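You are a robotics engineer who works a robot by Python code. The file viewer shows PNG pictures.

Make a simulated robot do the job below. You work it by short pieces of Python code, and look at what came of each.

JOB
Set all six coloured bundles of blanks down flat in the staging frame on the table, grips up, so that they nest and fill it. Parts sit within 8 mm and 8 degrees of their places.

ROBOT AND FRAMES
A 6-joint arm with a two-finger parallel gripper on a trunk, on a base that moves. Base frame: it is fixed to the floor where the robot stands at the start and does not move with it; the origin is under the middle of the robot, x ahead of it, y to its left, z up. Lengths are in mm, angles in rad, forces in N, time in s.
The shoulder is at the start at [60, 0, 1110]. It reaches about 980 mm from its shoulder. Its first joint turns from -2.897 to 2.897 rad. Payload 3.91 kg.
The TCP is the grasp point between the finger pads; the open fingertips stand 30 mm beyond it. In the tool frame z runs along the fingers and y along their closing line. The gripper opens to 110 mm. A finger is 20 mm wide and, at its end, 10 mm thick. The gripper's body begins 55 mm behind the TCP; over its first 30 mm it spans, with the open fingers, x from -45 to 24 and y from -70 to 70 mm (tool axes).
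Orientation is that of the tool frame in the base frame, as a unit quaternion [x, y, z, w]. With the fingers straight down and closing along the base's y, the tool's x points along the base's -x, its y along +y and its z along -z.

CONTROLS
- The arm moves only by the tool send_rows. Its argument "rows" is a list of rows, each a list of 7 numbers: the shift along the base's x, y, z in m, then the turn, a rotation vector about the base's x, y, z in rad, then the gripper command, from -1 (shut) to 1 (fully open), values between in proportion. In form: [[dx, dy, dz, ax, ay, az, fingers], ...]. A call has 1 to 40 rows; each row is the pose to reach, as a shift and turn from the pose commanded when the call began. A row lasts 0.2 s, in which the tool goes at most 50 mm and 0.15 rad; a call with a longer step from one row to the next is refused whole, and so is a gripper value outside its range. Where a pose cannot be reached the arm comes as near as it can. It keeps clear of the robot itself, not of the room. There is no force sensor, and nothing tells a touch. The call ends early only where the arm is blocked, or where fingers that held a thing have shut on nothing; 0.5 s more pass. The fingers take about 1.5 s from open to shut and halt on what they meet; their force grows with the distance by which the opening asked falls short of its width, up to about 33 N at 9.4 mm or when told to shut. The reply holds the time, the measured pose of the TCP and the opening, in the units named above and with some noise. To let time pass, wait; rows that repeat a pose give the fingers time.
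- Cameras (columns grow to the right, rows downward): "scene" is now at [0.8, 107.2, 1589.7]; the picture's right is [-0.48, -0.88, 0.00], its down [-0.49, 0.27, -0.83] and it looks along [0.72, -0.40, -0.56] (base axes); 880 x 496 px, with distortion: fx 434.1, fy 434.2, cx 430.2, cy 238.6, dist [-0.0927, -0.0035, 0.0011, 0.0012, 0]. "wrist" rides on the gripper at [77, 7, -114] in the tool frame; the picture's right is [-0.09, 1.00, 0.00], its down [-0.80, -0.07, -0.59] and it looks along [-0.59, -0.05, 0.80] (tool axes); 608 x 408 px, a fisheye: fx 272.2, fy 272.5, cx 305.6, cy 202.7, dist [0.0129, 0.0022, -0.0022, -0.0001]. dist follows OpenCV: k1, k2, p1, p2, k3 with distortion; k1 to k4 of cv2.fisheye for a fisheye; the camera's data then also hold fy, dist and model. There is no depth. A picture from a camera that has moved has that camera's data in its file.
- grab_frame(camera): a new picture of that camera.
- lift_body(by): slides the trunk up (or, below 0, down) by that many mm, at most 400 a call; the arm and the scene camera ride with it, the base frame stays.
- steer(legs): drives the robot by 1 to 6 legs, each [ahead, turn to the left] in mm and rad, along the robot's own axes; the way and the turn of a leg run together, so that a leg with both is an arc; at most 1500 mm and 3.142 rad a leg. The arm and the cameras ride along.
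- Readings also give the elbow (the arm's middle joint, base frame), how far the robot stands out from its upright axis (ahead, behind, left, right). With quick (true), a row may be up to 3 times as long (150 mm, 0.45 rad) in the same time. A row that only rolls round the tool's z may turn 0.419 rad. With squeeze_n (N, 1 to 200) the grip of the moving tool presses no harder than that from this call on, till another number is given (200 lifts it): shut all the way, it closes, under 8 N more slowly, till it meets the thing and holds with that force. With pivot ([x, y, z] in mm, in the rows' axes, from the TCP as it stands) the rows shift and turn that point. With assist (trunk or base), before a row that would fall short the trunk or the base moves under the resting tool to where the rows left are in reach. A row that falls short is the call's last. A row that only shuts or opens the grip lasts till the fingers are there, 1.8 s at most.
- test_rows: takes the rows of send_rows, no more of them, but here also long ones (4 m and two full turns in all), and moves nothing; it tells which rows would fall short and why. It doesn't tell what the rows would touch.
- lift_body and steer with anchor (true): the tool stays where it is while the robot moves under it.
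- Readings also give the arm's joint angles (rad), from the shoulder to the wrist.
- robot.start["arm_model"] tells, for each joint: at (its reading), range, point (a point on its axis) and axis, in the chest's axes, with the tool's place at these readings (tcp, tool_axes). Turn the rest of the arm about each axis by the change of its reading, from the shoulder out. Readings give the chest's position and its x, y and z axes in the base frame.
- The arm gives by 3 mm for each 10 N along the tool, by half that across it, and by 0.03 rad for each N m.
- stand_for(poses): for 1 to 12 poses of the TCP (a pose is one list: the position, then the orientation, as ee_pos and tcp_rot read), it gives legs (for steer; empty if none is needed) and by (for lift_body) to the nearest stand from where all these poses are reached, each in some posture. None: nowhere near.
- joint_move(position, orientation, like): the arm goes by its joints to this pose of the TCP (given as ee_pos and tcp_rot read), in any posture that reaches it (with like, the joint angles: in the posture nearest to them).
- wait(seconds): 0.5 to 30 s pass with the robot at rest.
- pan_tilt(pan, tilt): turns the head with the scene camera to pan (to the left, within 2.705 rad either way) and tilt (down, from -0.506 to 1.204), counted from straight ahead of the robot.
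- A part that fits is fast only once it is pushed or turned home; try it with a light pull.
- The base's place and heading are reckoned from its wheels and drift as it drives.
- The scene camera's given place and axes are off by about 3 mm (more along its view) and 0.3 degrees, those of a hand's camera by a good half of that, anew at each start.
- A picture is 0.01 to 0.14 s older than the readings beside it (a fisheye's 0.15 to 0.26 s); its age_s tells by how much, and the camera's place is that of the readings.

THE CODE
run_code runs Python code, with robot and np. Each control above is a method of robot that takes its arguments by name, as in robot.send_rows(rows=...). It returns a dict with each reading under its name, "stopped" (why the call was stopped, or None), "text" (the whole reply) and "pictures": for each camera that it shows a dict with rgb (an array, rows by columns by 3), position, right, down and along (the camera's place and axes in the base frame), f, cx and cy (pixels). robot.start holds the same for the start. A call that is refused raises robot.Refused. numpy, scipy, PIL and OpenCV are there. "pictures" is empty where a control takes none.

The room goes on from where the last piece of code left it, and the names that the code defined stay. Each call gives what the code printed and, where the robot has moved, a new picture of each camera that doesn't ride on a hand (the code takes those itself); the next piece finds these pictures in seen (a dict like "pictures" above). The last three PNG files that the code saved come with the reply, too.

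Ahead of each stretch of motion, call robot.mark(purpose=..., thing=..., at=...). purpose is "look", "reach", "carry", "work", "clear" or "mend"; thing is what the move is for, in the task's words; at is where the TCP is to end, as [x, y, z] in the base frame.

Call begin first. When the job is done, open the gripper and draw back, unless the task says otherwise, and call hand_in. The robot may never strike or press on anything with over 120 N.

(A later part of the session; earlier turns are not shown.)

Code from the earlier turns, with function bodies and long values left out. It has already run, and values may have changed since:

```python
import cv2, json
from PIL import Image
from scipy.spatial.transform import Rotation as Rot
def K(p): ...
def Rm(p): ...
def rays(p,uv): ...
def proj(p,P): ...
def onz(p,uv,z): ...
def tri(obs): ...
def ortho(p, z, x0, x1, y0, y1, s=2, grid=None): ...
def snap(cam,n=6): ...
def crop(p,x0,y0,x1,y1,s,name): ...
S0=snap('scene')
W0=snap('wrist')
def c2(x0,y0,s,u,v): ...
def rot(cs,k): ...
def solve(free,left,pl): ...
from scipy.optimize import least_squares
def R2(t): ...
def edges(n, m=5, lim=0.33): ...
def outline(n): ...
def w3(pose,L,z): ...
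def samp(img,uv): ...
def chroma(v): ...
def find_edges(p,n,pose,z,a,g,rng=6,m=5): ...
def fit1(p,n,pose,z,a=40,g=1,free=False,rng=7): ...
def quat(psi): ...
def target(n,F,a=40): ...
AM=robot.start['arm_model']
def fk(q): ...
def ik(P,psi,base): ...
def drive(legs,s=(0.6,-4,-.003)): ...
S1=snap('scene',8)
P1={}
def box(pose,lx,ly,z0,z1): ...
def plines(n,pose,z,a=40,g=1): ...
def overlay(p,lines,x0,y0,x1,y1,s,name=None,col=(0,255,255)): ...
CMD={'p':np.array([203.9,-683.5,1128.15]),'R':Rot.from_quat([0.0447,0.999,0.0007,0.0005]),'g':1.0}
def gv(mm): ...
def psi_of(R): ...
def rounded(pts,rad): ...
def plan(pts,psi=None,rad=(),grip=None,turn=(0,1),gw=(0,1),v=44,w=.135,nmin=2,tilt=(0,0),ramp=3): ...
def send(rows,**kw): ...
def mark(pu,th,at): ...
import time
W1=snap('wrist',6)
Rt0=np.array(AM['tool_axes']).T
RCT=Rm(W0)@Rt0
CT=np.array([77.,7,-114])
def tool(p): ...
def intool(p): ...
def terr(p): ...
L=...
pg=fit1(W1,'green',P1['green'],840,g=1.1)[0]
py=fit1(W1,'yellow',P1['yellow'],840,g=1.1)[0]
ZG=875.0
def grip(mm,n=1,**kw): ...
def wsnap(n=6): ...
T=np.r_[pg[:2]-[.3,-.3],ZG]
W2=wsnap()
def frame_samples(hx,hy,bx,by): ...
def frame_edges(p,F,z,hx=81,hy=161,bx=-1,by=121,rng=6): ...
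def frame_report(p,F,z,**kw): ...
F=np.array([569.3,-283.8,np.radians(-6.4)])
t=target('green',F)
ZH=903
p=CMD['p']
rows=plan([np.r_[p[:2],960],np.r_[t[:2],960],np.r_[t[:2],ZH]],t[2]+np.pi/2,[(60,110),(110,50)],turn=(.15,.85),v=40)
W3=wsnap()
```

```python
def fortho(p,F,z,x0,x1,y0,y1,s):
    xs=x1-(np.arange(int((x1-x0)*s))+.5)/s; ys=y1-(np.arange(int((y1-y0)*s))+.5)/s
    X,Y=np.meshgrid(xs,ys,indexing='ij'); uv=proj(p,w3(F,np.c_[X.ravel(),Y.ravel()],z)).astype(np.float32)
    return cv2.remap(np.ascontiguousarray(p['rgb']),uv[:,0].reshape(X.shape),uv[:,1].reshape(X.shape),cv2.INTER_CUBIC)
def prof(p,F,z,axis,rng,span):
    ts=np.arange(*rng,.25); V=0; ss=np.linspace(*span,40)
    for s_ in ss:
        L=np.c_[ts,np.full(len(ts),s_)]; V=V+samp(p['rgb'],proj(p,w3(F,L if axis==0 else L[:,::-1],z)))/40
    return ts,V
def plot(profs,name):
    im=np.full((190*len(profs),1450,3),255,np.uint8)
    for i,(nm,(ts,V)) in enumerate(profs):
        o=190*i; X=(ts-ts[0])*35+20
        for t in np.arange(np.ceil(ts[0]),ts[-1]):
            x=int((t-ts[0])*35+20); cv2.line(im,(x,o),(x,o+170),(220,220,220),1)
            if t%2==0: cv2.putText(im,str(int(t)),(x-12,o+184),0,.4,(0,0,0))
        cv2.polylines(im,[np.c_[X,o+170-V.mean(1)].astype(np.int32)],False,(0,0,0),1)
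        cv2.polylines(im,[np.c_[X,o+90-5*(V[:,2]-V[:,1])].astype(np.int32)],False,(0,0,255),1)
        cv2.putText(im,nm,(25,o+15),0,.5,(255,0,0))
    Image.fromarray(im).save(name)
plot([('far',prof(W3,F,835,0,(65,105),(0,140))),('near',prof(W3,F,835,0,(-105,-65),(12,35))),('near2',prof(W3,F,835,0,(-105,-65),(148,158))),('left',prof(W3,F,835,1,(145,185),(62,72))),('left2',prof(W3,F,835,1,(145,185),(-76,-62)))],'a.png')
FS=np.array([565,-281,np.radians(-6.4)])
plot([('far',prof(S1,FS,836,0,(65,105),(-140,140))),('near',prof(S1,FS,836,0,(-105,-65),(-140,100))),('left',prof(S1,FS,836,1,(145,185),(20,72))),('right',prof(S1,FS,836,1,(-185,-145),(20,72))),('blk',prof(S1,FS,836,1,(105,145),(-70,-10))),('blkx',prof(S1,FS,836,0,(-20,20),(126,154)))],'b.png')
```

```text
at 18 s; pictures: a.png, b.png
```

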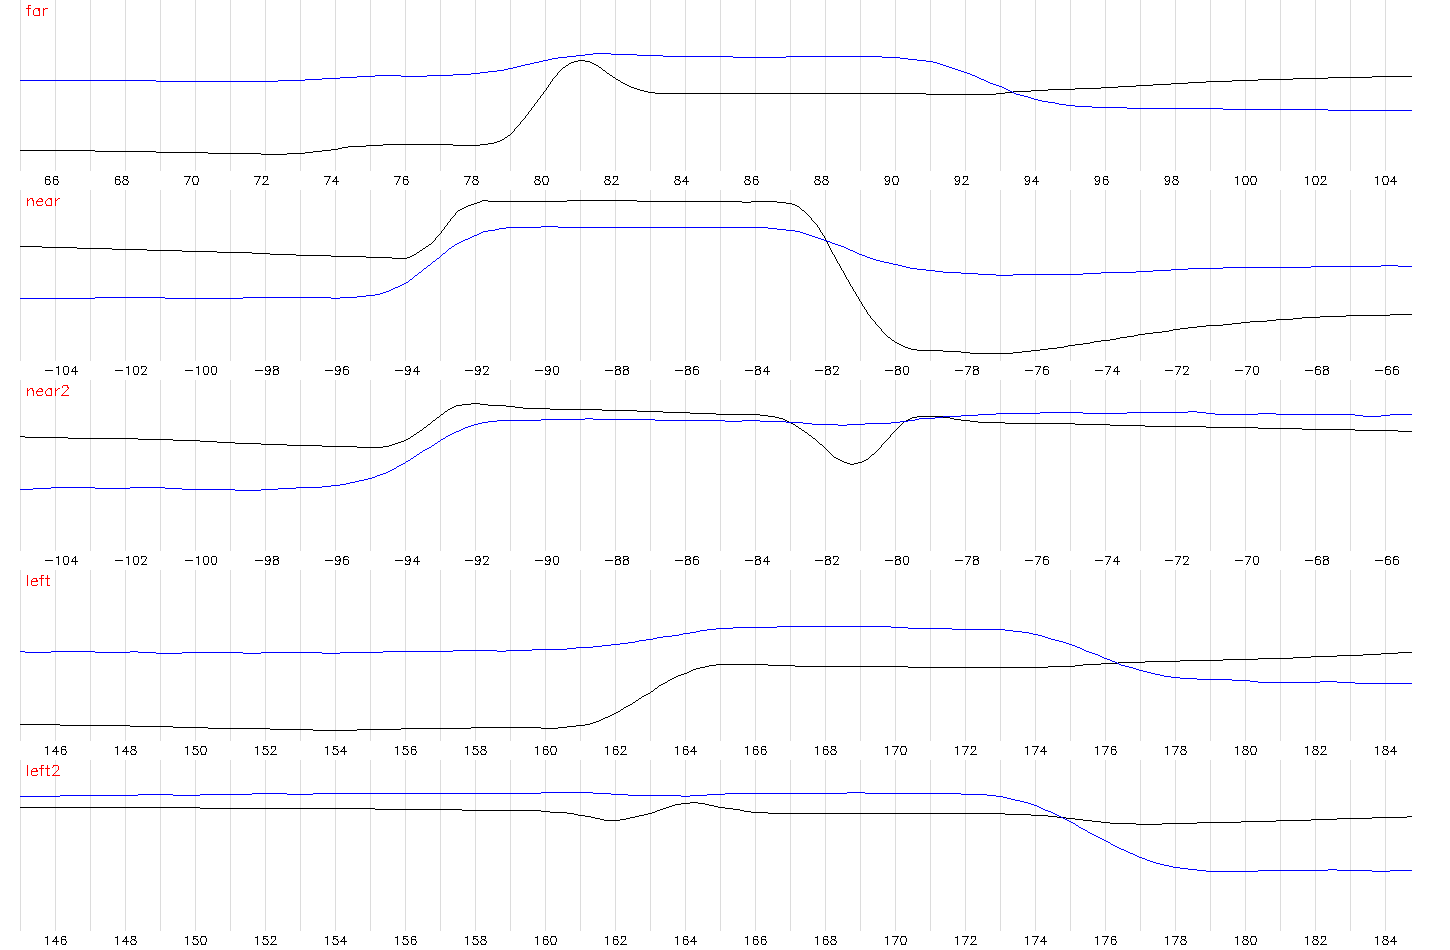

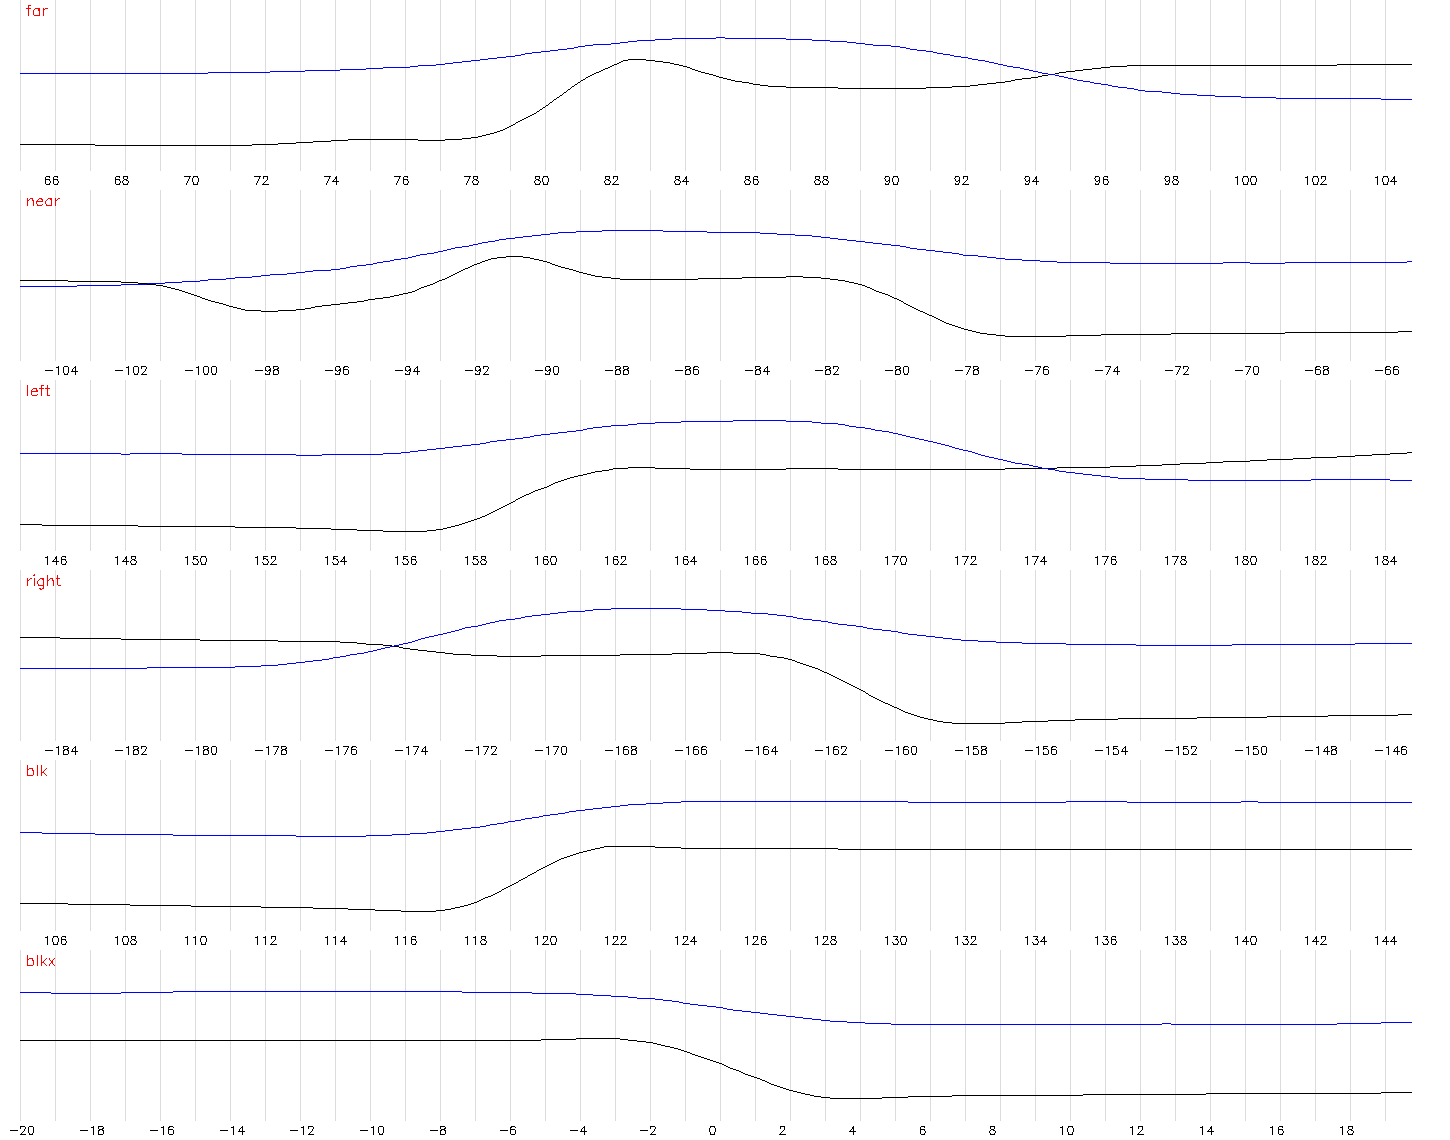

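```python
def outer_edges(p,F,z,rng=6,inner=True):
    out=[]; ts=np.arange(-rng,rng+.01,.25); H,W=p['rgb'].shape[:2]; img=p['rgb'].astype(float)
    c=(p['position'][:2]-F[:2])@R2(F[2]); S=[]
    for sg in (1,-1):
        if sg*c[0]<93: S+=[((sg*93,y),(sg,0)) for y in np.arange(-168,169,4)]
        if sg*c[1]<185: S+=[((x,sg*173),(0,sg)) for x in np.arange(-88,89,3) if abs(x)>17]
    for q,d in S:
        uv=proj(p,w3(F,np.array(q)+ts[:,None]*d,z))
        if uv.min()<2 or uv[:,0].max()>W-3 or uv[:,1].max()>H-3: continue
        col=samp(img,uv); v=col[:,2]-col[:,1]; a=v[:8].mean(); b=v[-8:].mean()
        if not(3.5<a<14 and -8<b<-2) or col.mean(1).min()<55 or np.linalg.norm(chroma(col),axis=1).max()>13: continue
        if v[:8].std()>1.2 or v[-8:].std()>1.2: continue
        f=np.clip((v-b)/(a-b),0,1); h=(a+b)/2; i=np.argmax(v<h)
        if i<8 or i>len(v)-8: continue
        t=(v[i-1]-h)/(v[i-1]-v[i]); out.append((q,d,uv[i-1]*(1-t)+uv[i]*t))
    return [np.array(x,float) for x in zip(*out)] if out else None
OBJ={n:np.r_[P1[n][:2]+[2.5,-1.2],P1[n][2]] for n in P1}   # poses on the table; placed ones get the key name+'+'
OBJ['frame']=F+[0,2,0]
ZZ={'table':839.5,'frame':835.,'placed':841.}
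IMG={}
def moved(p,d,he=np.zeros(3)):
    q=dict(p); q['position']=p['position']+d[:3]
    R=Rot.from_rotvec(he).as_matrix()@Rm(p)@Rot.from_rotvec(d[3:]).as_matrix().T
    q['right'],q['down'],q['along']=R; return q
def zkey(o): return 'frame' if o=='frame' else 'placed' if o.endswith('+') else 'table'
def add_img(name,p,objs,held=None,d0=np.zeros(6)):
    q=moved(p,d0); E={}
    for o in objs:
        e=outer_edges(q,OBJ[o],ZZ['frame']) if o=='frame' else find_edges(q,o.rstrip('+'),OBJ[o],ZZ[zkey(o)],40,1,6,7)
        if e is not None and len(e[0])>=4: E[o]=(e[0]*(1 if o=='frame' else 40),e[1],rays(p,e[2])@Rm(p).T,e[2])
    IMG[name]=dict(p=p,E=E,d=d0.copy()); print(name,{o:len(e[0]) for o,e in E.items()})
HE=np.zeros(3); GG=[1.05,1.05,0.,0.]
def bundle(show=True):
    global HE,GG
    names=list(IMG); objs=list(OBJ); zk=list(ZZ)
    x0=np.r_[np.concatenate([IMG[n]['d'] for n in names]),np.concatenate([OBJ[o] for o in objs]),[ZZ[k] for k in zk],HE,GG]
    i1=6*len(names); i2=i1+3*len(objs); RM={n:Rm(IMG[n]['p']) for n in names}
    def res(x,rep=False):
        out=[]; O={o:x[i1+3*i:i1+3*i+3] for i,o in enumerate(objs)}; Z=dict(zip(zk,x[i2:i2+3])); he=x[i2+3:i2+6]; gg=x[i2+6:]
        for i,n in enumerate(names):
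            I=IMG[n]; d=x[6*i:6*i+6]; wr=I['p']['model']=='fisheye'
            R=(Rot.from_rotvec(he).as_matrix() if wr else np.eye(3))@RM[n]@Rot.from_rotvec(d[3:]).as_matrix().T; c=I['p']['position']+d[:3]
            out.append(d/([1,1,1,.002,.002,.002] if wr else [8,8,5,.008,.008,.01]))
            for o,(q,nn,ry,_) in I['E'].items():
                D=ry@R; X=c[:2]+D[:,:2]*((Z[zkey(o)]-c[2])/D[:,2])[:,None]
                e=(((X-O[o][:2])@R2(O[o][2])-q)*nn).sum(1)+gg[(0 if wr else 1)+(2 if o=='frame' else 0)]
                if rep: print('   ',n,o,len(e),np.median(abs(e)).round(2))
                e=e/(.25 if wr else .45); out.append(np.sign(e)*np.sqrt(np.log1p(e*e)))
        out+=[he/.003,(x[i1:i2+3]-x0[i1:i2+3])/20,(gg-[1,1,0,0])/[.3,.3,.1,.2]]
        return np.concatenate(out)
    r=least_squares(res,x0,x_scale='jac',max_nfev=60); x=r.x
    for i,n in enumerate(names): IMG[n]['d']=x[6*i:6*i+6]
    for i,o in enumerate(objs): OBJ[o]=x[i1+3*i:i1+3*i+3]
    ZZ.update(zip(zk,x[i2:i2+3])); HE=x[i2+3:i2+6]; GG=x[i2+6:]
    if show:
        if show==2: res(x,True)
        for n in names[-3:] if show!=2 else names: print(n,IMG[n]['d'][:3].round(2),np.degrees(IMG[n]['d'][3:]).round(2))
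        print({k:round(v,2) for k,v in ZZ.items()},'he',np.degrees(HE).round(2),'g',GG.round(2),'frame',pp(OBJ['frame']))
def pp(q): return [round(float(q[0]),2),round(float(q[1]),2),round(float(np.degrees(q[2])),2)]
def cam(n): I=IMG[n]; return moved(I['p'],I['d'],HE if I['p']['model']=='fisheye' else np.zeros(3))
def fit_held(p,n,pose,z):
    v=np.r_[pose,z,0,0]
    for it in range(3):
        q,d,uv=find_edges(p,n,v[:3],v[3],40,1,6 if it==0 else 4,9); D=rays(p,uv)
        def res(v):
            R=(Rot.from_rotvec([v[4],v[5],0])*Rot.from_euler('z',v[2])).as_matrix()
            c=(p['position']-[v[0],v[1],v[3]])@R; Dl=D@R; X=c[:2]-Dl[:,:2]*(c[2]/Dl[:,2])[:,None]
            return np.r_[(((X-q*40)*d).sum(1)+GG[0])/.2,v[4:]/.02]
        r=least_squares(res,v,loss='cauchy',x_scale='jac'); v=r.x
    print('held',n,pp(v),'z',v[3].round(2),'tilt',np.degrees(v[4:]).round(2),len(q),(np.median(abs(r.fun))*.2).round(2))
    return v
alln=list(P1)
add_img('S0',S0,alln+['frame'],d0=np.array([-1,-5.8,0,0,0,0.])); add_img('S1',S1,alln+['frame'],d0=np.array([2.5,-1.2,0,0,0,0.]))
add_img('W1',W1,['green','yellow']); add_img('W2',W2,['yellow']); add_img('W3',W3,['frame','blue','red'])
bundle(2)
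for o in OBJ: print(o,pp(OBJ[o]))
fit_held(cam('W2'),'green',pg,839)
t=target('green',OBJ['frame']); v=fit_held(cam('W3'),'green',t,868); print('corr',pp(t-v[:3]))
```

```text
S0 {'red': 45, 'purple': 23, 'blue': 25, 'orange': 37, 'yellow': 29, 'green': 24}
S1 {'red': 70, 'purple': 77, 'blue': 70, 'orange': 70, 'yellow': 77, 'green': 66, 'frame': 12}
W1 {'green': 55, 'yellow': 76}
W2 {'yellow': 61}
W3 {'frame': 88, 'blue': 49, 'red': 19}
    S0 red 45 0.09
    S0 purple 23 0.1
    S0 blue 25 0.13
    S0 orange 37 0.09
    S0 yellow 29 0.17
    S0 green 24 0.17
    S1 red 70 0.14
    S1 purple 77 0.1
    S1 blue 70 0.08
    S1 orange 70 0.1
    S1 yellow 77 0.1
    S1 green 66 0.18
    S1 frame 12 0.15
    W1 green 55 0.08
    W1 yellow 76 0.06
    W2 yellow 61 0.05
    W3 frame 88 0.1
    W3 blue 49 0.1
    W3 red 19 0.08
S0 [-2.65  1.71  0.39] [-0.04 -0.06 -0.01]
S1 [ 0.46 -0.19 -1.39] [-0.03 -0.16 -0.  ]
W1 [ 0.33  1.18 -0.37] [0.01 0.05 0.02]
W2 [ 0.03 -0.83  0.54] [-0.04 -0.01  0.01]
W3 [-0.33 -0.38 -0.12] [-0.05 -0.02 -0.06]
{'table': np.float64(839.13), 'frame': np.float64(834.72), 'placed': np.float64(841.0)} he [-0.18  0.03 -0.05] g [ 1.02  1.02 -0.01 -0.23] frame [568.89, -282.71, -6.47]
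red [790.91, -29.09, -11.55]
purple [668.68, -3.12, -18.72]
blue [773.31, -322.19, -6.67]
orange [845.73, -544.15, -7.6]
yellow [625.95, -573.53, -6.87]
green [477.77, -591.46, -3.32]
frame [568.89, -282.71, -6.47]
held green [477.29, -591.2, -3.33] z 839.08 tilt [-0.48 -0.02] 61 0.04
held green [561.7, -181.52, -6.52] z 867.76 tilt [-0.64 -0.23] 72 0.06
corr [-1.41, 0.42, 0.05]
at 18 s; pictures: none, as the robot has not moved
```

```python
def lower(c,dz,steps=(4,10,17,23)):
    rows=[]
    for i,z in enumerate(list(steps)+[dz]):
        k=.8 if i==0 else 1
        rows.append([float(x) for x in (c[0]*k/1000,c[1]*k/1000,-z/1000,0,0,c[2]*k,CMD['g'])])
    return send(rows)
c=[-1.7,.9,0]
mark('carry','green bundle of blanks',CMD['p']+[c[0],c[1],-28.3])
r=lower(c,28.3)
W4=wsnap()
add_img('W4',W4,['frame','blue','red']); bundle()
t=target('green',OBJ['frame']); v=fit_held(cam('W4'),'green',t,840); print('corr',pp(t-v[:3]))
crop(W4,60,0,540,280,3,'a.png')
```

```text
5 rows; stopped None t 19.7 ee [559.0, -180.7, 878.6] err [0.1 0.6 3.9] rot err deg [-0.09 -0.08  0.24] gap 13.1 q [-0.267, 0.541, 0.0, 2.358, -0.005, 0.243, -1.278] chest [142.2, -240.3, 1110.6]
tool err [1.15 0.35 4.03] [-0.14 -0.06 -0.04]
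W4 {'frame': 88, 'blue': 36, 'red': 23}
W2 [-0.02 -0.89  0.86] [-0.04 -0.    0.01]
W3 [-0.58 -0.33  0.07] [-0.07 -0.03 -0.05]
W4 [ 0.37  0.11 -0.96] [ 0.03 -0.05 -0.02]
{'table': np.float64(839.58), 'frame': np.float64(834.89), 'placed': np.float64(841.0)} he [-0.15  0.06 -0.02] g [ 1.02  1.01 -0.02 -0.23] frame [568.88, -282.63, -6.45]
held green [560.52, -181.07, -6.63] z 842.4 tilt [-0.2  -0.68] 70 0.07
corr [-0.29, 0.05, 0.18]
at 20 s; pictures: scene, a.png
```

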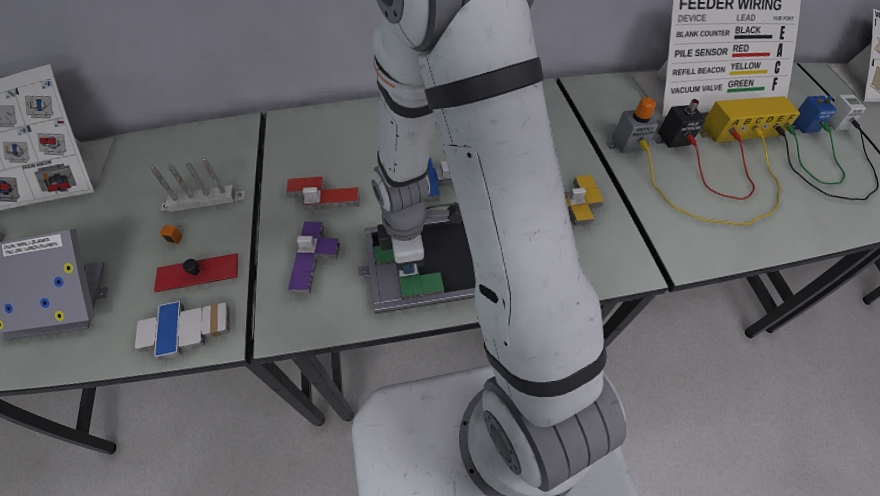

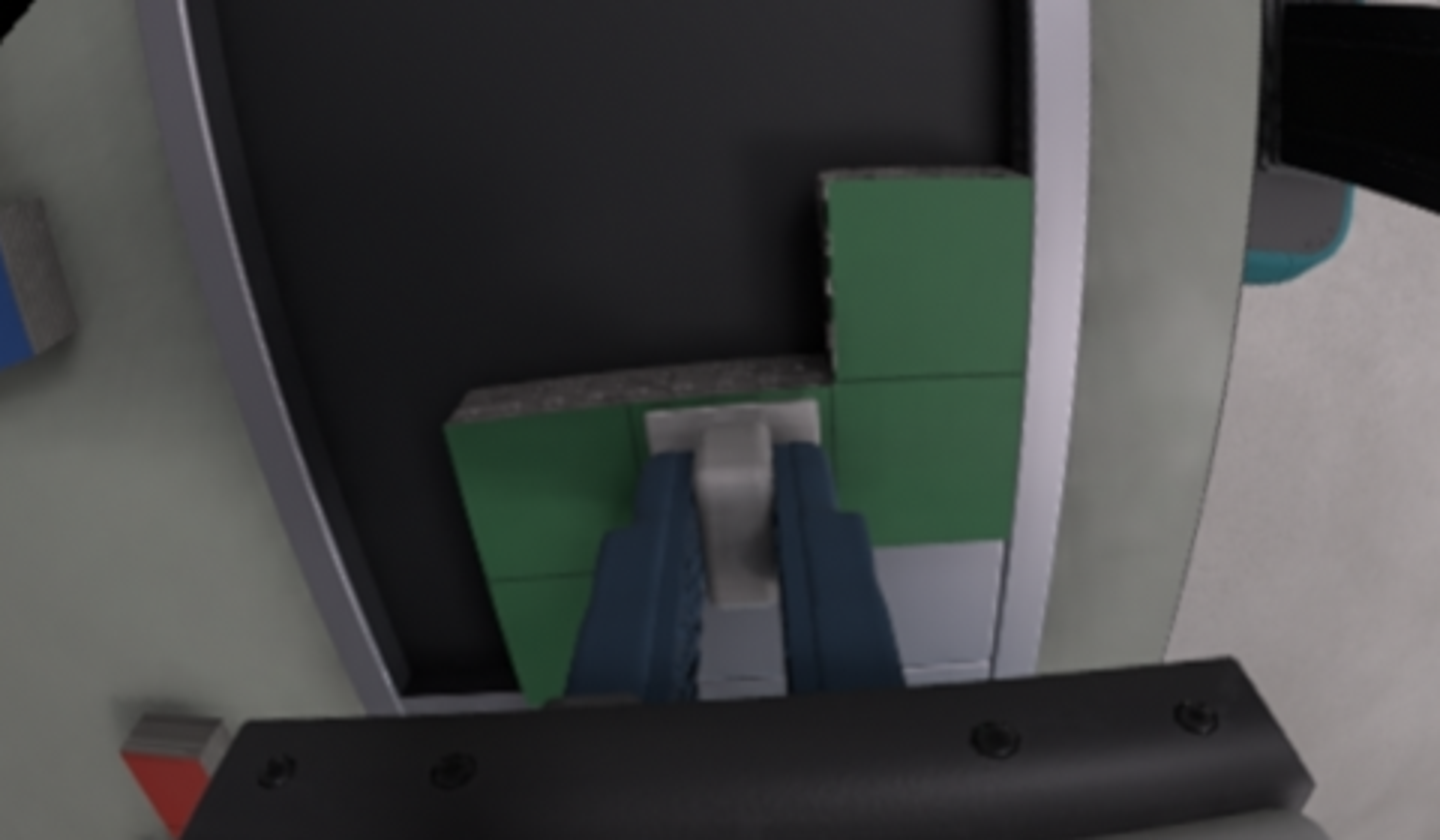

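```python
OBJ['green+']=v[:3].copy(); ZZ['placed']=842.5
def release_and_reach(prev,n,dpsi,top=955):
    p=CMD['p']; g=OBJ[n]
    mark('clear',prev+' bundle of blanks',p); grip(36)
    mark('reach',n+' bundle of blanks',[*g[:2],ZG])
    rows=plan([np.r_[p[:2],top],np.r_[g[:2]-OFF,top],np.r_[g[:2]-OFF,912]],g[2]+dpsi,[(45,70),(70,38)],turn=(.12,.92),v=42)
    return send(rows)
OFF=np.array([.6,.8])
r=release_and_reach('green','red',np.pi/2)
W5=wsnap()
add_img('W5',W5,['red','purple','frame']); bundle()
def true_tool(n):
    I=IMG[n]; t,R=tool(moved(I['p'],I['d'])); return t-CMD['p'],(R*CMD['R'].inv()).as_rotvec()
print(pp(OBJ['red']),true_tool('W5'))
crop(W5,60,0,540,280,3,'a.png')
```

```text
1 rows; stopped None t 20.5 ee [558.9, -180.7, 875.0] err [0.  0.6 0.3] rot err deg [-0.09 -0.08  0.24] gap 36.2 q [-0.267, 0.548, 0.0, 2.361, -0.003, 0.232, -1.278] chest [142.6, -240.1, 1110.3]
12 rows; stopped None t 23.3 ee [790.5, -28.7, 912.1] err [0.5 1.  0.1] rot err deg [0.02 0.16 0.08] gap 36.2 q [-0.44, 0.867, 0.0, 1.447, 0.002, 0.829, -1.021] chest [141.3, -238.6, 1109.8]
tool err [ 1.47  0.6  -0.28] [-0.02  0.17 -0.06]
W5 {'red': 52, 'purple': 77}
W3 [-0.85 -0.06 -0.48] [-0.08 -0.03 -0.06]
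W4 [ 0.12  0.37 -1.51] [ 0.02 -0.04 -0.04]
W5 [ 0.43 -0.46  2.24] [0.04 0.01 0.04]
{'table': np.float64(838.93), 'frame': np.float64(834.34), 'placed': np.float64(842.5)} he [-0.13  0.02  0.02] g [ 0.98  1.01 -0.02 -0.27] frame [568.61, -282.32, -6.41]
[790.3, -28.37, -11.5] (array([1.82509695, 0.23308132, 2.00503155]), array([ 0.00039873,  0.00314135, -0.0002556 ]))
at 23 s; pictures: scene, a.png
```

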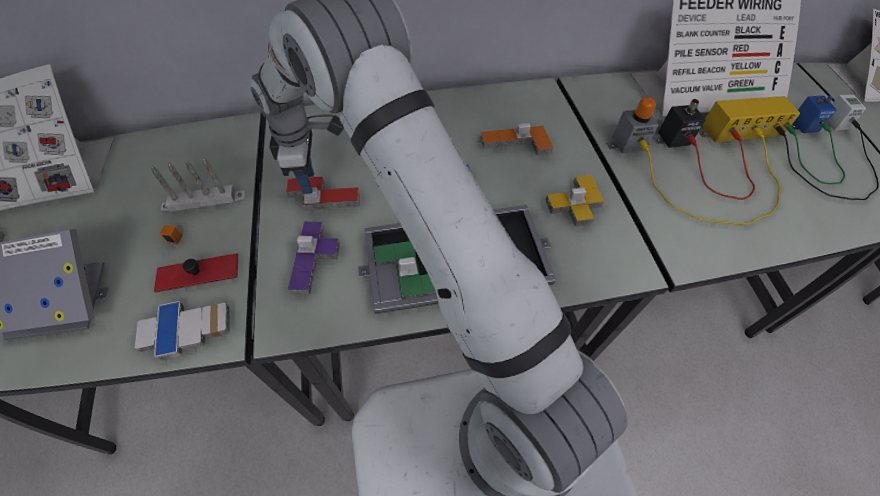

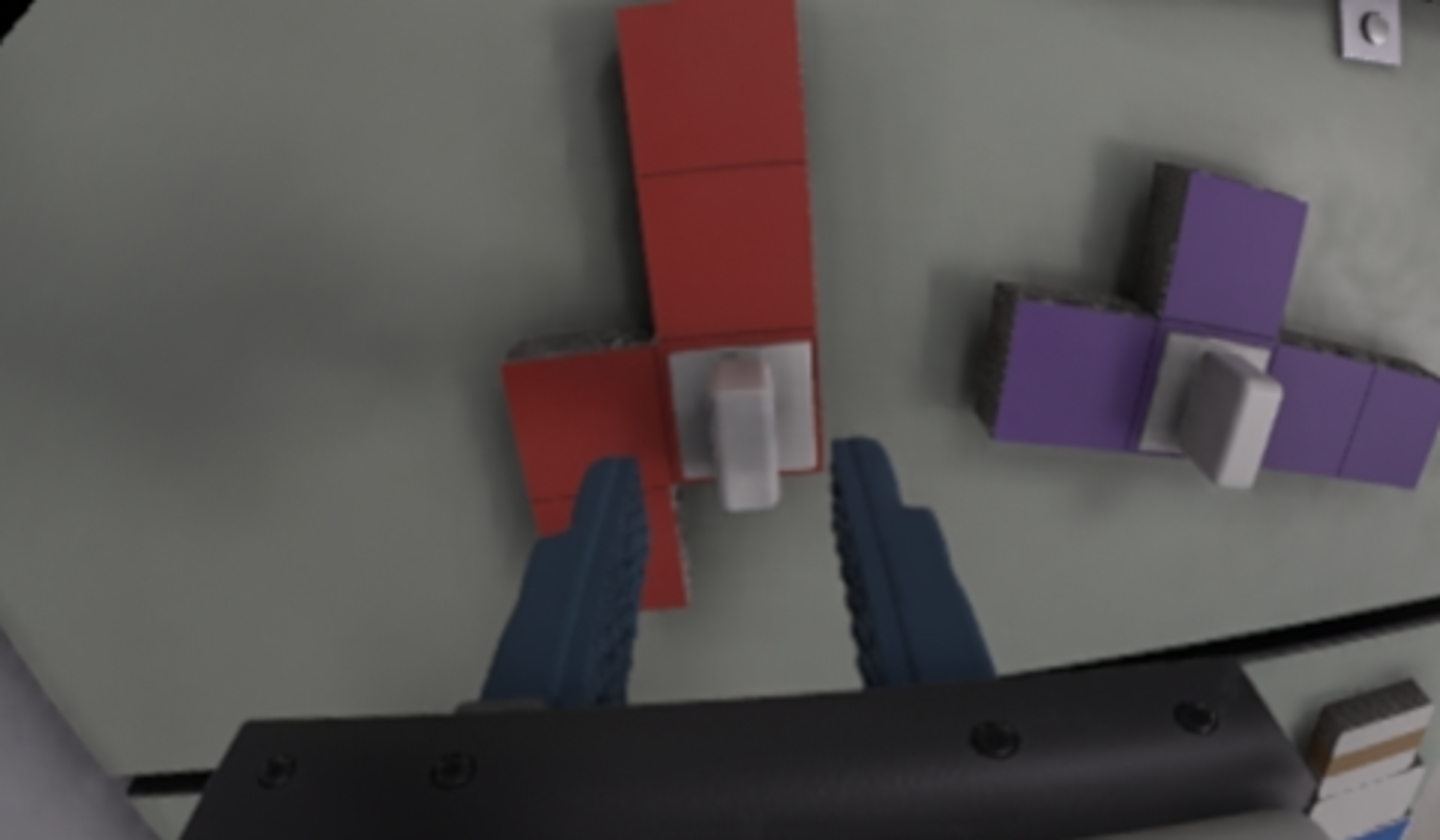

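```python
def grasp(n,img,dpsi):
    e,er=true_tool(img); g=OBJ[n]
    T=np.r_[g[:2]-e[:2],ZZ['table']+36-.5*e[2]]
    mark('reach',n+' bundle of blanks',T)
    rows=plan([T],g[2]+dpsi-er[2],v=25,ramp=2); rows.append(rows[-1][:6]+[-1])
    r=send(rows); assert 10<r['finger_gap']<16 and not r['stopped']
    return r
def carry(n,dpsi,top=965,zh=908):
    t=target(n,OBJ['frame']); p=CMD['p']; e=t[:2]-OFF
    mark('carry',n+' bundle of blanks',[*e,878])
    L=np.linalg.norm(e-p[:2]); tot=L+(top-p[2])+(top-zh)-40
    rows=plan([np.r_[p[:2],top],np.r_[e,top],np.r_[e,zh]],OBJ['frame'][2]+dpsi,[(50,min(90,L*.45)),(min(90,L*.45),40)],turn=(45/tot,1-30/tot),v=40)
    tr=robot.test_rows(rows=rows)['text']; assert tr.startswith('every'),tr
    return send(rows)
grasp('red','W5',np.pi/2)
r=carry('red',-np.pi/2)
W6=wsnap()
add_img('W6',W6,['frame','green+','blue','purple']); bundle()
t=target('red',OBJ['frame']); v=fit_held(cam('W6'),'red',t,872); print('corr',pp(t-v[:3]))
def offs():
    F=OBJ['frame']
    for o in OBJ:
        if o.endswith('+'):
            d=OBJ[o]-target(o[:-1],F); print('  off',o,pp(np.r_[d[:2]@R2(F[2]),d[2]]))
offs()
crop(W6,60,0,540,280,3,'a.png')
```

```text
5 rows; stopped None t 25.0 ee [789.3, -28.5, 874.1] err [0.8 0.1 0.2] rot err deg [0.09 0.07 0.04] gap 13.2 q [-0.442, 0.925, 0.0, 1.45, 0.002, 0.766, -1.019] chest [141.2, -238.6, 1109.8]
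28 rows; stopped None t 31.1 ee [634.3, -230.1, 907.0] err [-0.   0.1 -1. ] rot err deg [-0.15  0.17 -0.08] gap 13.1 q [-0.122, 0.548, 0.0, 2.15, -0.002, 0.443, 1.719] chest [141.4, -238.6, 1109.8]
tool err [-0.57  1.32  0.71] [-0.09 -0.03 -0.19]
W6 {'frame': 37, 'green+': 43, 'blue': 49}
W4 [-0.07  0.82 -1.4 ] [ 0.02 -0.03 -0.03]
W5 [0.18 0.15 2.23] [0.05 0.   0.05]
W6 [ 0.48 -2.09 -0.17] [ 0.03  0.   -0.04]
{'table': np.float64(838.9), 'frame': np.float64(834.45), 'placed': np.float64(842.04)} he [-0.13 -0.    0.04] g [ 0.98  1.   -0.01 -0.29] frame [568.36, -281.83, -6.37]
held red [634.25, -231.07, 173.33] z 873.98 tilt [ 0.01 -0.04] 64 0.03
corr [0.41, 2.2, 0.3]
  off green+ [0.78, 0.3, 0.13]
at 31 s; pictures: scene, a.png
```

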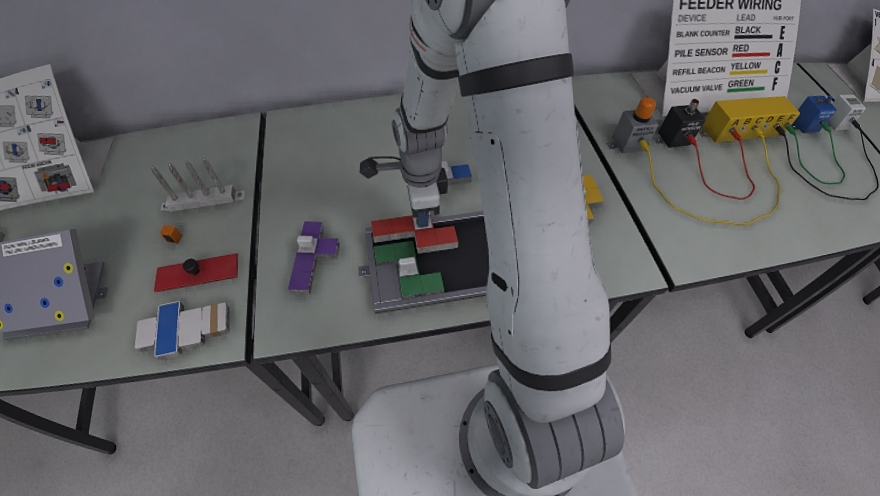

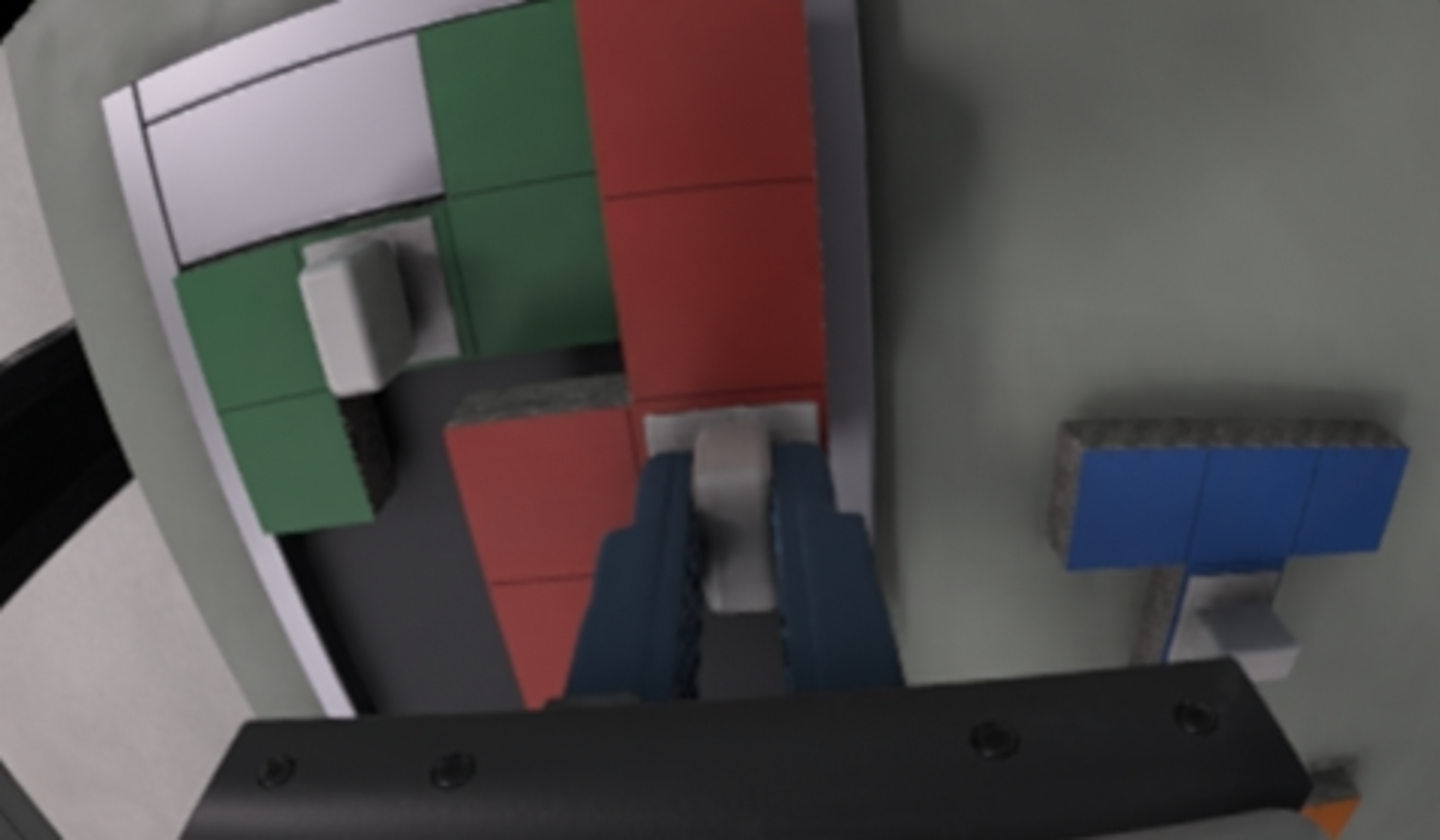

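```python
def flines():
    F=OBJ['frame'];z=ZZ['frame']
    L=[w3(F,[[a,b],[a,-b],[-a,-b],[-a,b],[a,b]],z) for a,b in((81,161),(93,173))]+[w3(F,[[-81,121],[-1,121],[-1,161]],z)]
    return [np.concatenate([np.linspace(l[i],l[i+1],8) for i in range(len(l)-1)]) for l in L]
def view(img,n=None,v=None,name='a.png',box_=(60,0,540,260),s=3):
    L=flines()
    for o in OBJ:
        if o.endswith('+'): L+=plines(o[:-1],OBJ[o],ZZ['placed'])
    if n: L+=plines(n,v[:3],v[3])
    overlay(cam(img),L,*box_,s,name)
view('W6','red',v,box_=(80,0,380,245),s=5)
```

```text
at 31 s; pictures: a.png
```

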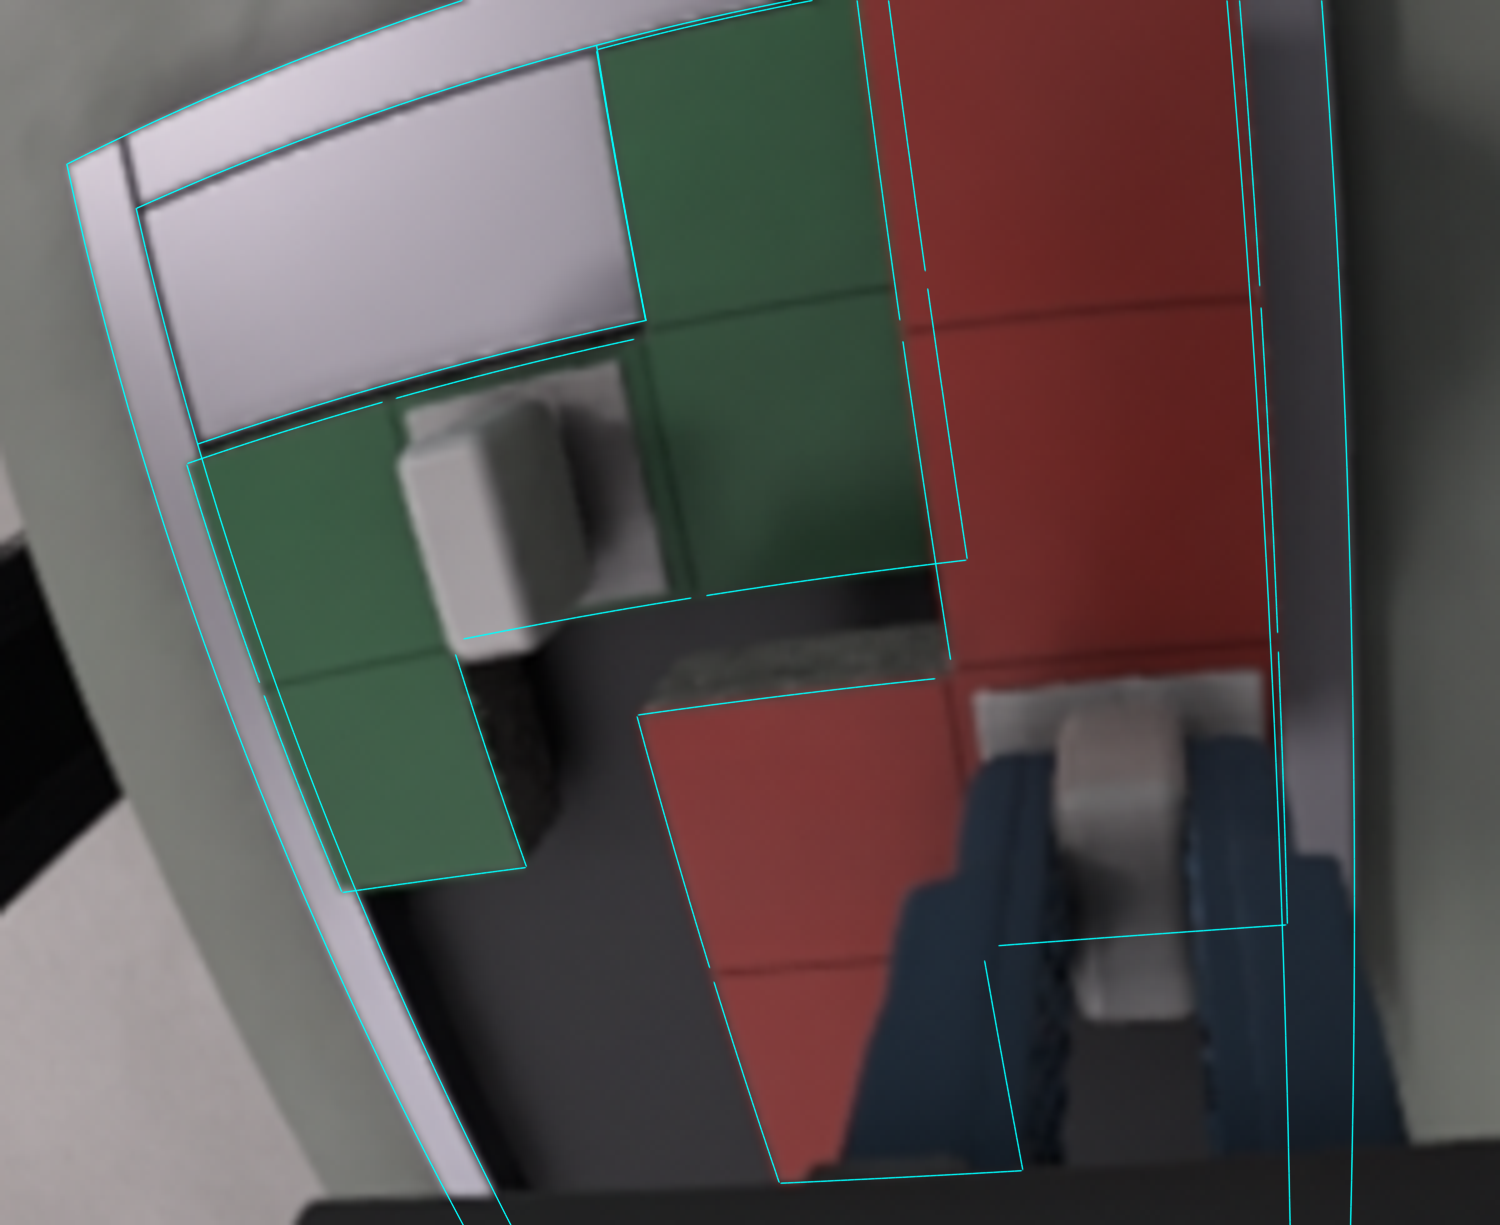

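```python
def set_down(n,v,bias=(0,0,0)):
    F=OBJ['frame']; c=target(n,F)-v[:3]+np.r_[R2(F[2])@np.array(bias[:2]),np.radians(bias[2])]
    dz=v[3]-ZZ['placed']+.7
    mark('carry',n+' bundle of blanks',CMD['p']+[c[0],c[1],-dz])
    return lower(c,dz,steps=(3.5,9,16,23,dz-3))
def check(n,name,objs):
    W=wsnap(); add_img(name,W,objs); bundle()
    F=OBJ['frame']; t=target(n,F); v=fit_held(cam(name),n,t,tool(W)[0][2]-35); d=v[:3]-t
    print('held off (frame axes)',pp(np.r_[d[:2]@R2(F[2]),d[2]])); offs(); view(name,n,v); return v
r=set_down('red',v,(.4,.2,0))
v=check('red','W7',['frame','green+','blue'])
```

```text
6 rows; stopped None t 32.6 ee [634.6, -227.5, 888.5] err [-0.6  0.3 13.1] rot err deg [-0.06 -1.13  0.11] gap 13.8 q [-0.131, 0.597, 0.0, 2.155, -0.009, 0.374, 1.723] chest [139.1, -238.4, 1110.7]
tool err [-1.71  1.76 13.47] [-0.07 -1.06  0.07]
W7 {'frame': 28, 'green+': 50, 'blue': 49}
W5 [-0.1   0.5   2.16] [ 0.04 -0.01  0.06]
W6 [ 0.27 -1.8  -0.1 ] [ 0.04  0.05 -0.04]
W7 [ 0.96 -1.18 -0.1 ] [-0.05 -0.08 -0.04]
{'table': np.float64(838.85), 'frame': np.float64(834.5), 'placed': np.float64(842.23)} he [-0.12 -0.03  0.05] g [ 0.98  1.   -0.02 -0.29] frame [568.07, -281.58, -6.34]
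held red [635.45, -227.62, 173.8] z 855.33 tilt [-0.03 -2.81] 63 0.03
held off (frame axes) [1.01, 1.06, 0.14]
  off green+ [0.9, 0.34, 0.09]
at 33 s; pictures: scene, a.png
```

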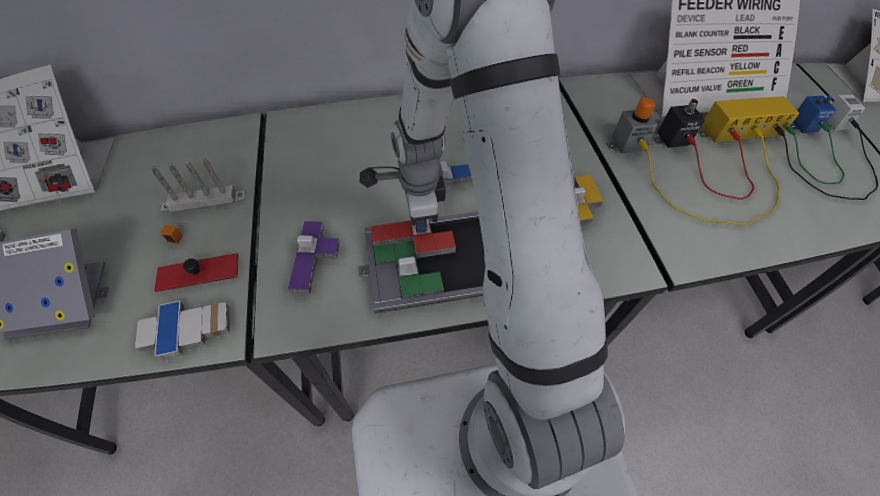

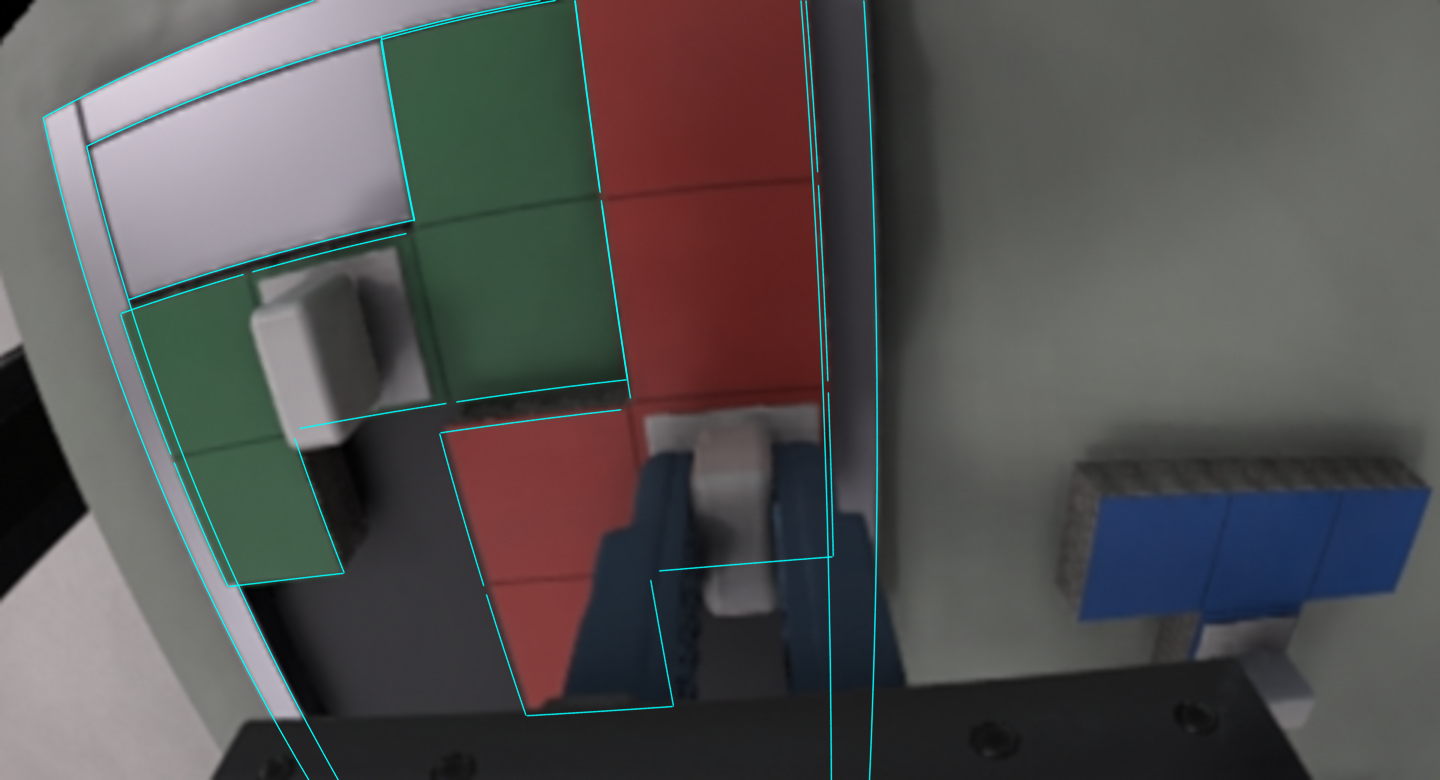

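```python
mark('mend','red bundle of blanks',CMD['p']+[-.9,-.6,15])
r=send([[0,0,.008,0,0,0,-1],[-.0004,-.0003,.014,0,0,0,-1],[-.0009,-.0006,.0155,0,0,0,-1]])
v=check('red','W8',['frame','green+','blue'])
```

```text
3 rows; stopped None t 33.5 ee [634.3, -226.8, 892.2] err [0.  1.6 1.3] rot err deg [-0.08  0.09  0.11] gap 13.3 q [-0.127, 0.586, 0.0, 2.15, -0.003, 0.405, 1.717] chest [142.0, -239.1, 1109.5]
tool err [0.63 1.95 1.69] [ 0.04 -0.01  0.17]
W8 {'frame': 28, 'green+': 50, 'blue': 49}
W6 [ 0.3  -1.59  0.22] [ 0.07  0.05 -0.03]
W7 [ 0.97 -0.95  0.21] [-0.03 -0.07 -0.03]
W8 [-0.34 -1.2  -1.97] [-0.08 -0.03 -0.09]
{'table': np.float64(839.11), 'frame': np.float64(834.78), 'placed': np.float64(842.55)} he [-0.1  -0.03  0.03] g [ 0.98  1.   -0.04 -0.29] frame [568.11, -281.33, -6.33]
held red [634.8, -228.09, 173.9] z 858.57 tilt [-0.16 -0.77] 63 0.02
held off (frame axes) [0.41, 0.27, 0.23]
  off green+ [0.89, 0.33, 0.09]
at 34 s; pictures: scene, a.png
```

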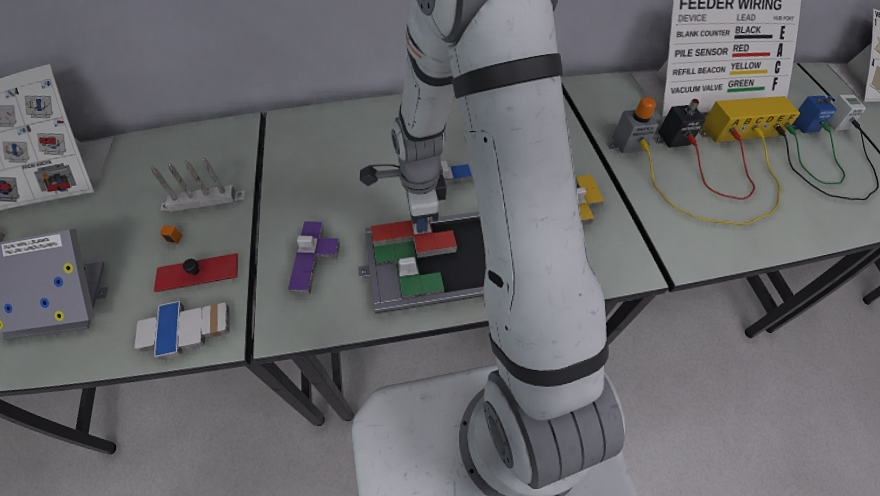

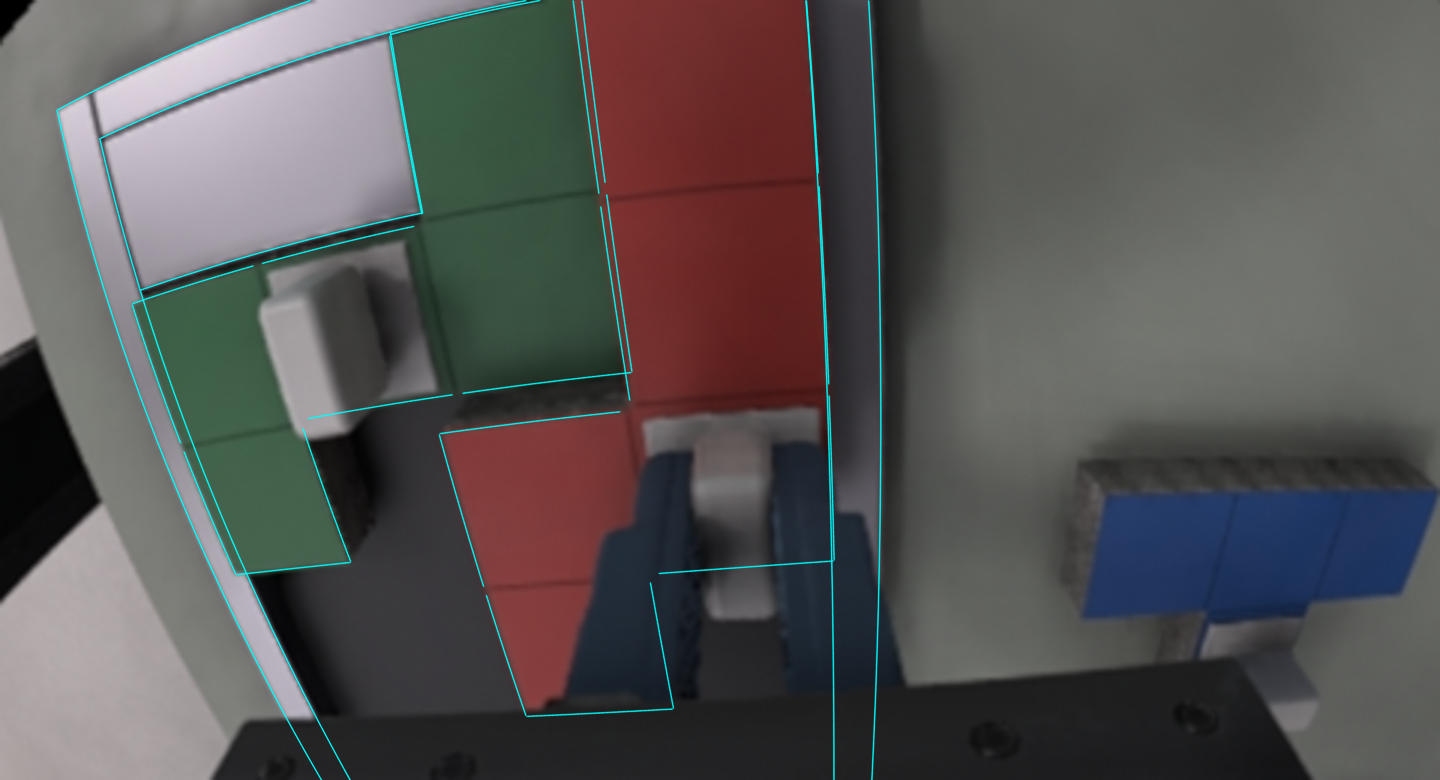

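```python
c=np.array([-1.3,-.2]); dz=16.8
mark('carry','red bundle of blanks',CMD['p']+[*c,-dz])
r=send([[c[0]/1000,c[1]/1000,-z/1000,0,0,-.001,-1] for z in (.5,2.5,6,11,dz)])
v=check('red','W9',['frame','blue'])
print(pp(fit1(cam('W9'),'green',OBJ['green+'],ZZ['placed'],rng=4)[0]-OBJ['green+']))
```

```text
5 rows; stopped None t 34.8 ee [632.7, -227.8, 875.0] err [-0.3  0.8  0.9] rot err deg [0.01 0.16 0.17] gap 13.3 q [-0.127, 0.625, 0.0, 2.15, 0.002, 0.37, 1.712] chest [141.9, -239.2, 1109.7]
tool err [-0.36  0.82  0.74] [0.11 0.18 0.14]
W9 {'frame': 53, 'blue': 46}
W7 [ 0.78 -0.86 -0.12] [-0.03 -0.07 -0.01]
W8 [-0.52 -1.11 -2.3 ] [-0.08 -0.03 -0.07]
W9 [ 1.05 -0.74  2.67] [-0.01  0.07 -0.12]
{'table': np.float64(838.78), 'frame': np.float64(834.49), 'placed': np.float64(842.27)} he [-0.1  -0.03  0.05] g [ 0.99  1.   -0.02 -0.3 ] frame [567.94, -281.29, -6.31]
held red [633.66, -228.34, 173.83] z 846.14 tilt [-0.13 -0.86] 62 0.04
held off (frame axes) [-0.5, -0.14, 0.14]
  off green+ [0.91, 0.35, 0.11]
[-0.06, -0.91, -0.12]
at 35 s; pictures: scene, a.png
```

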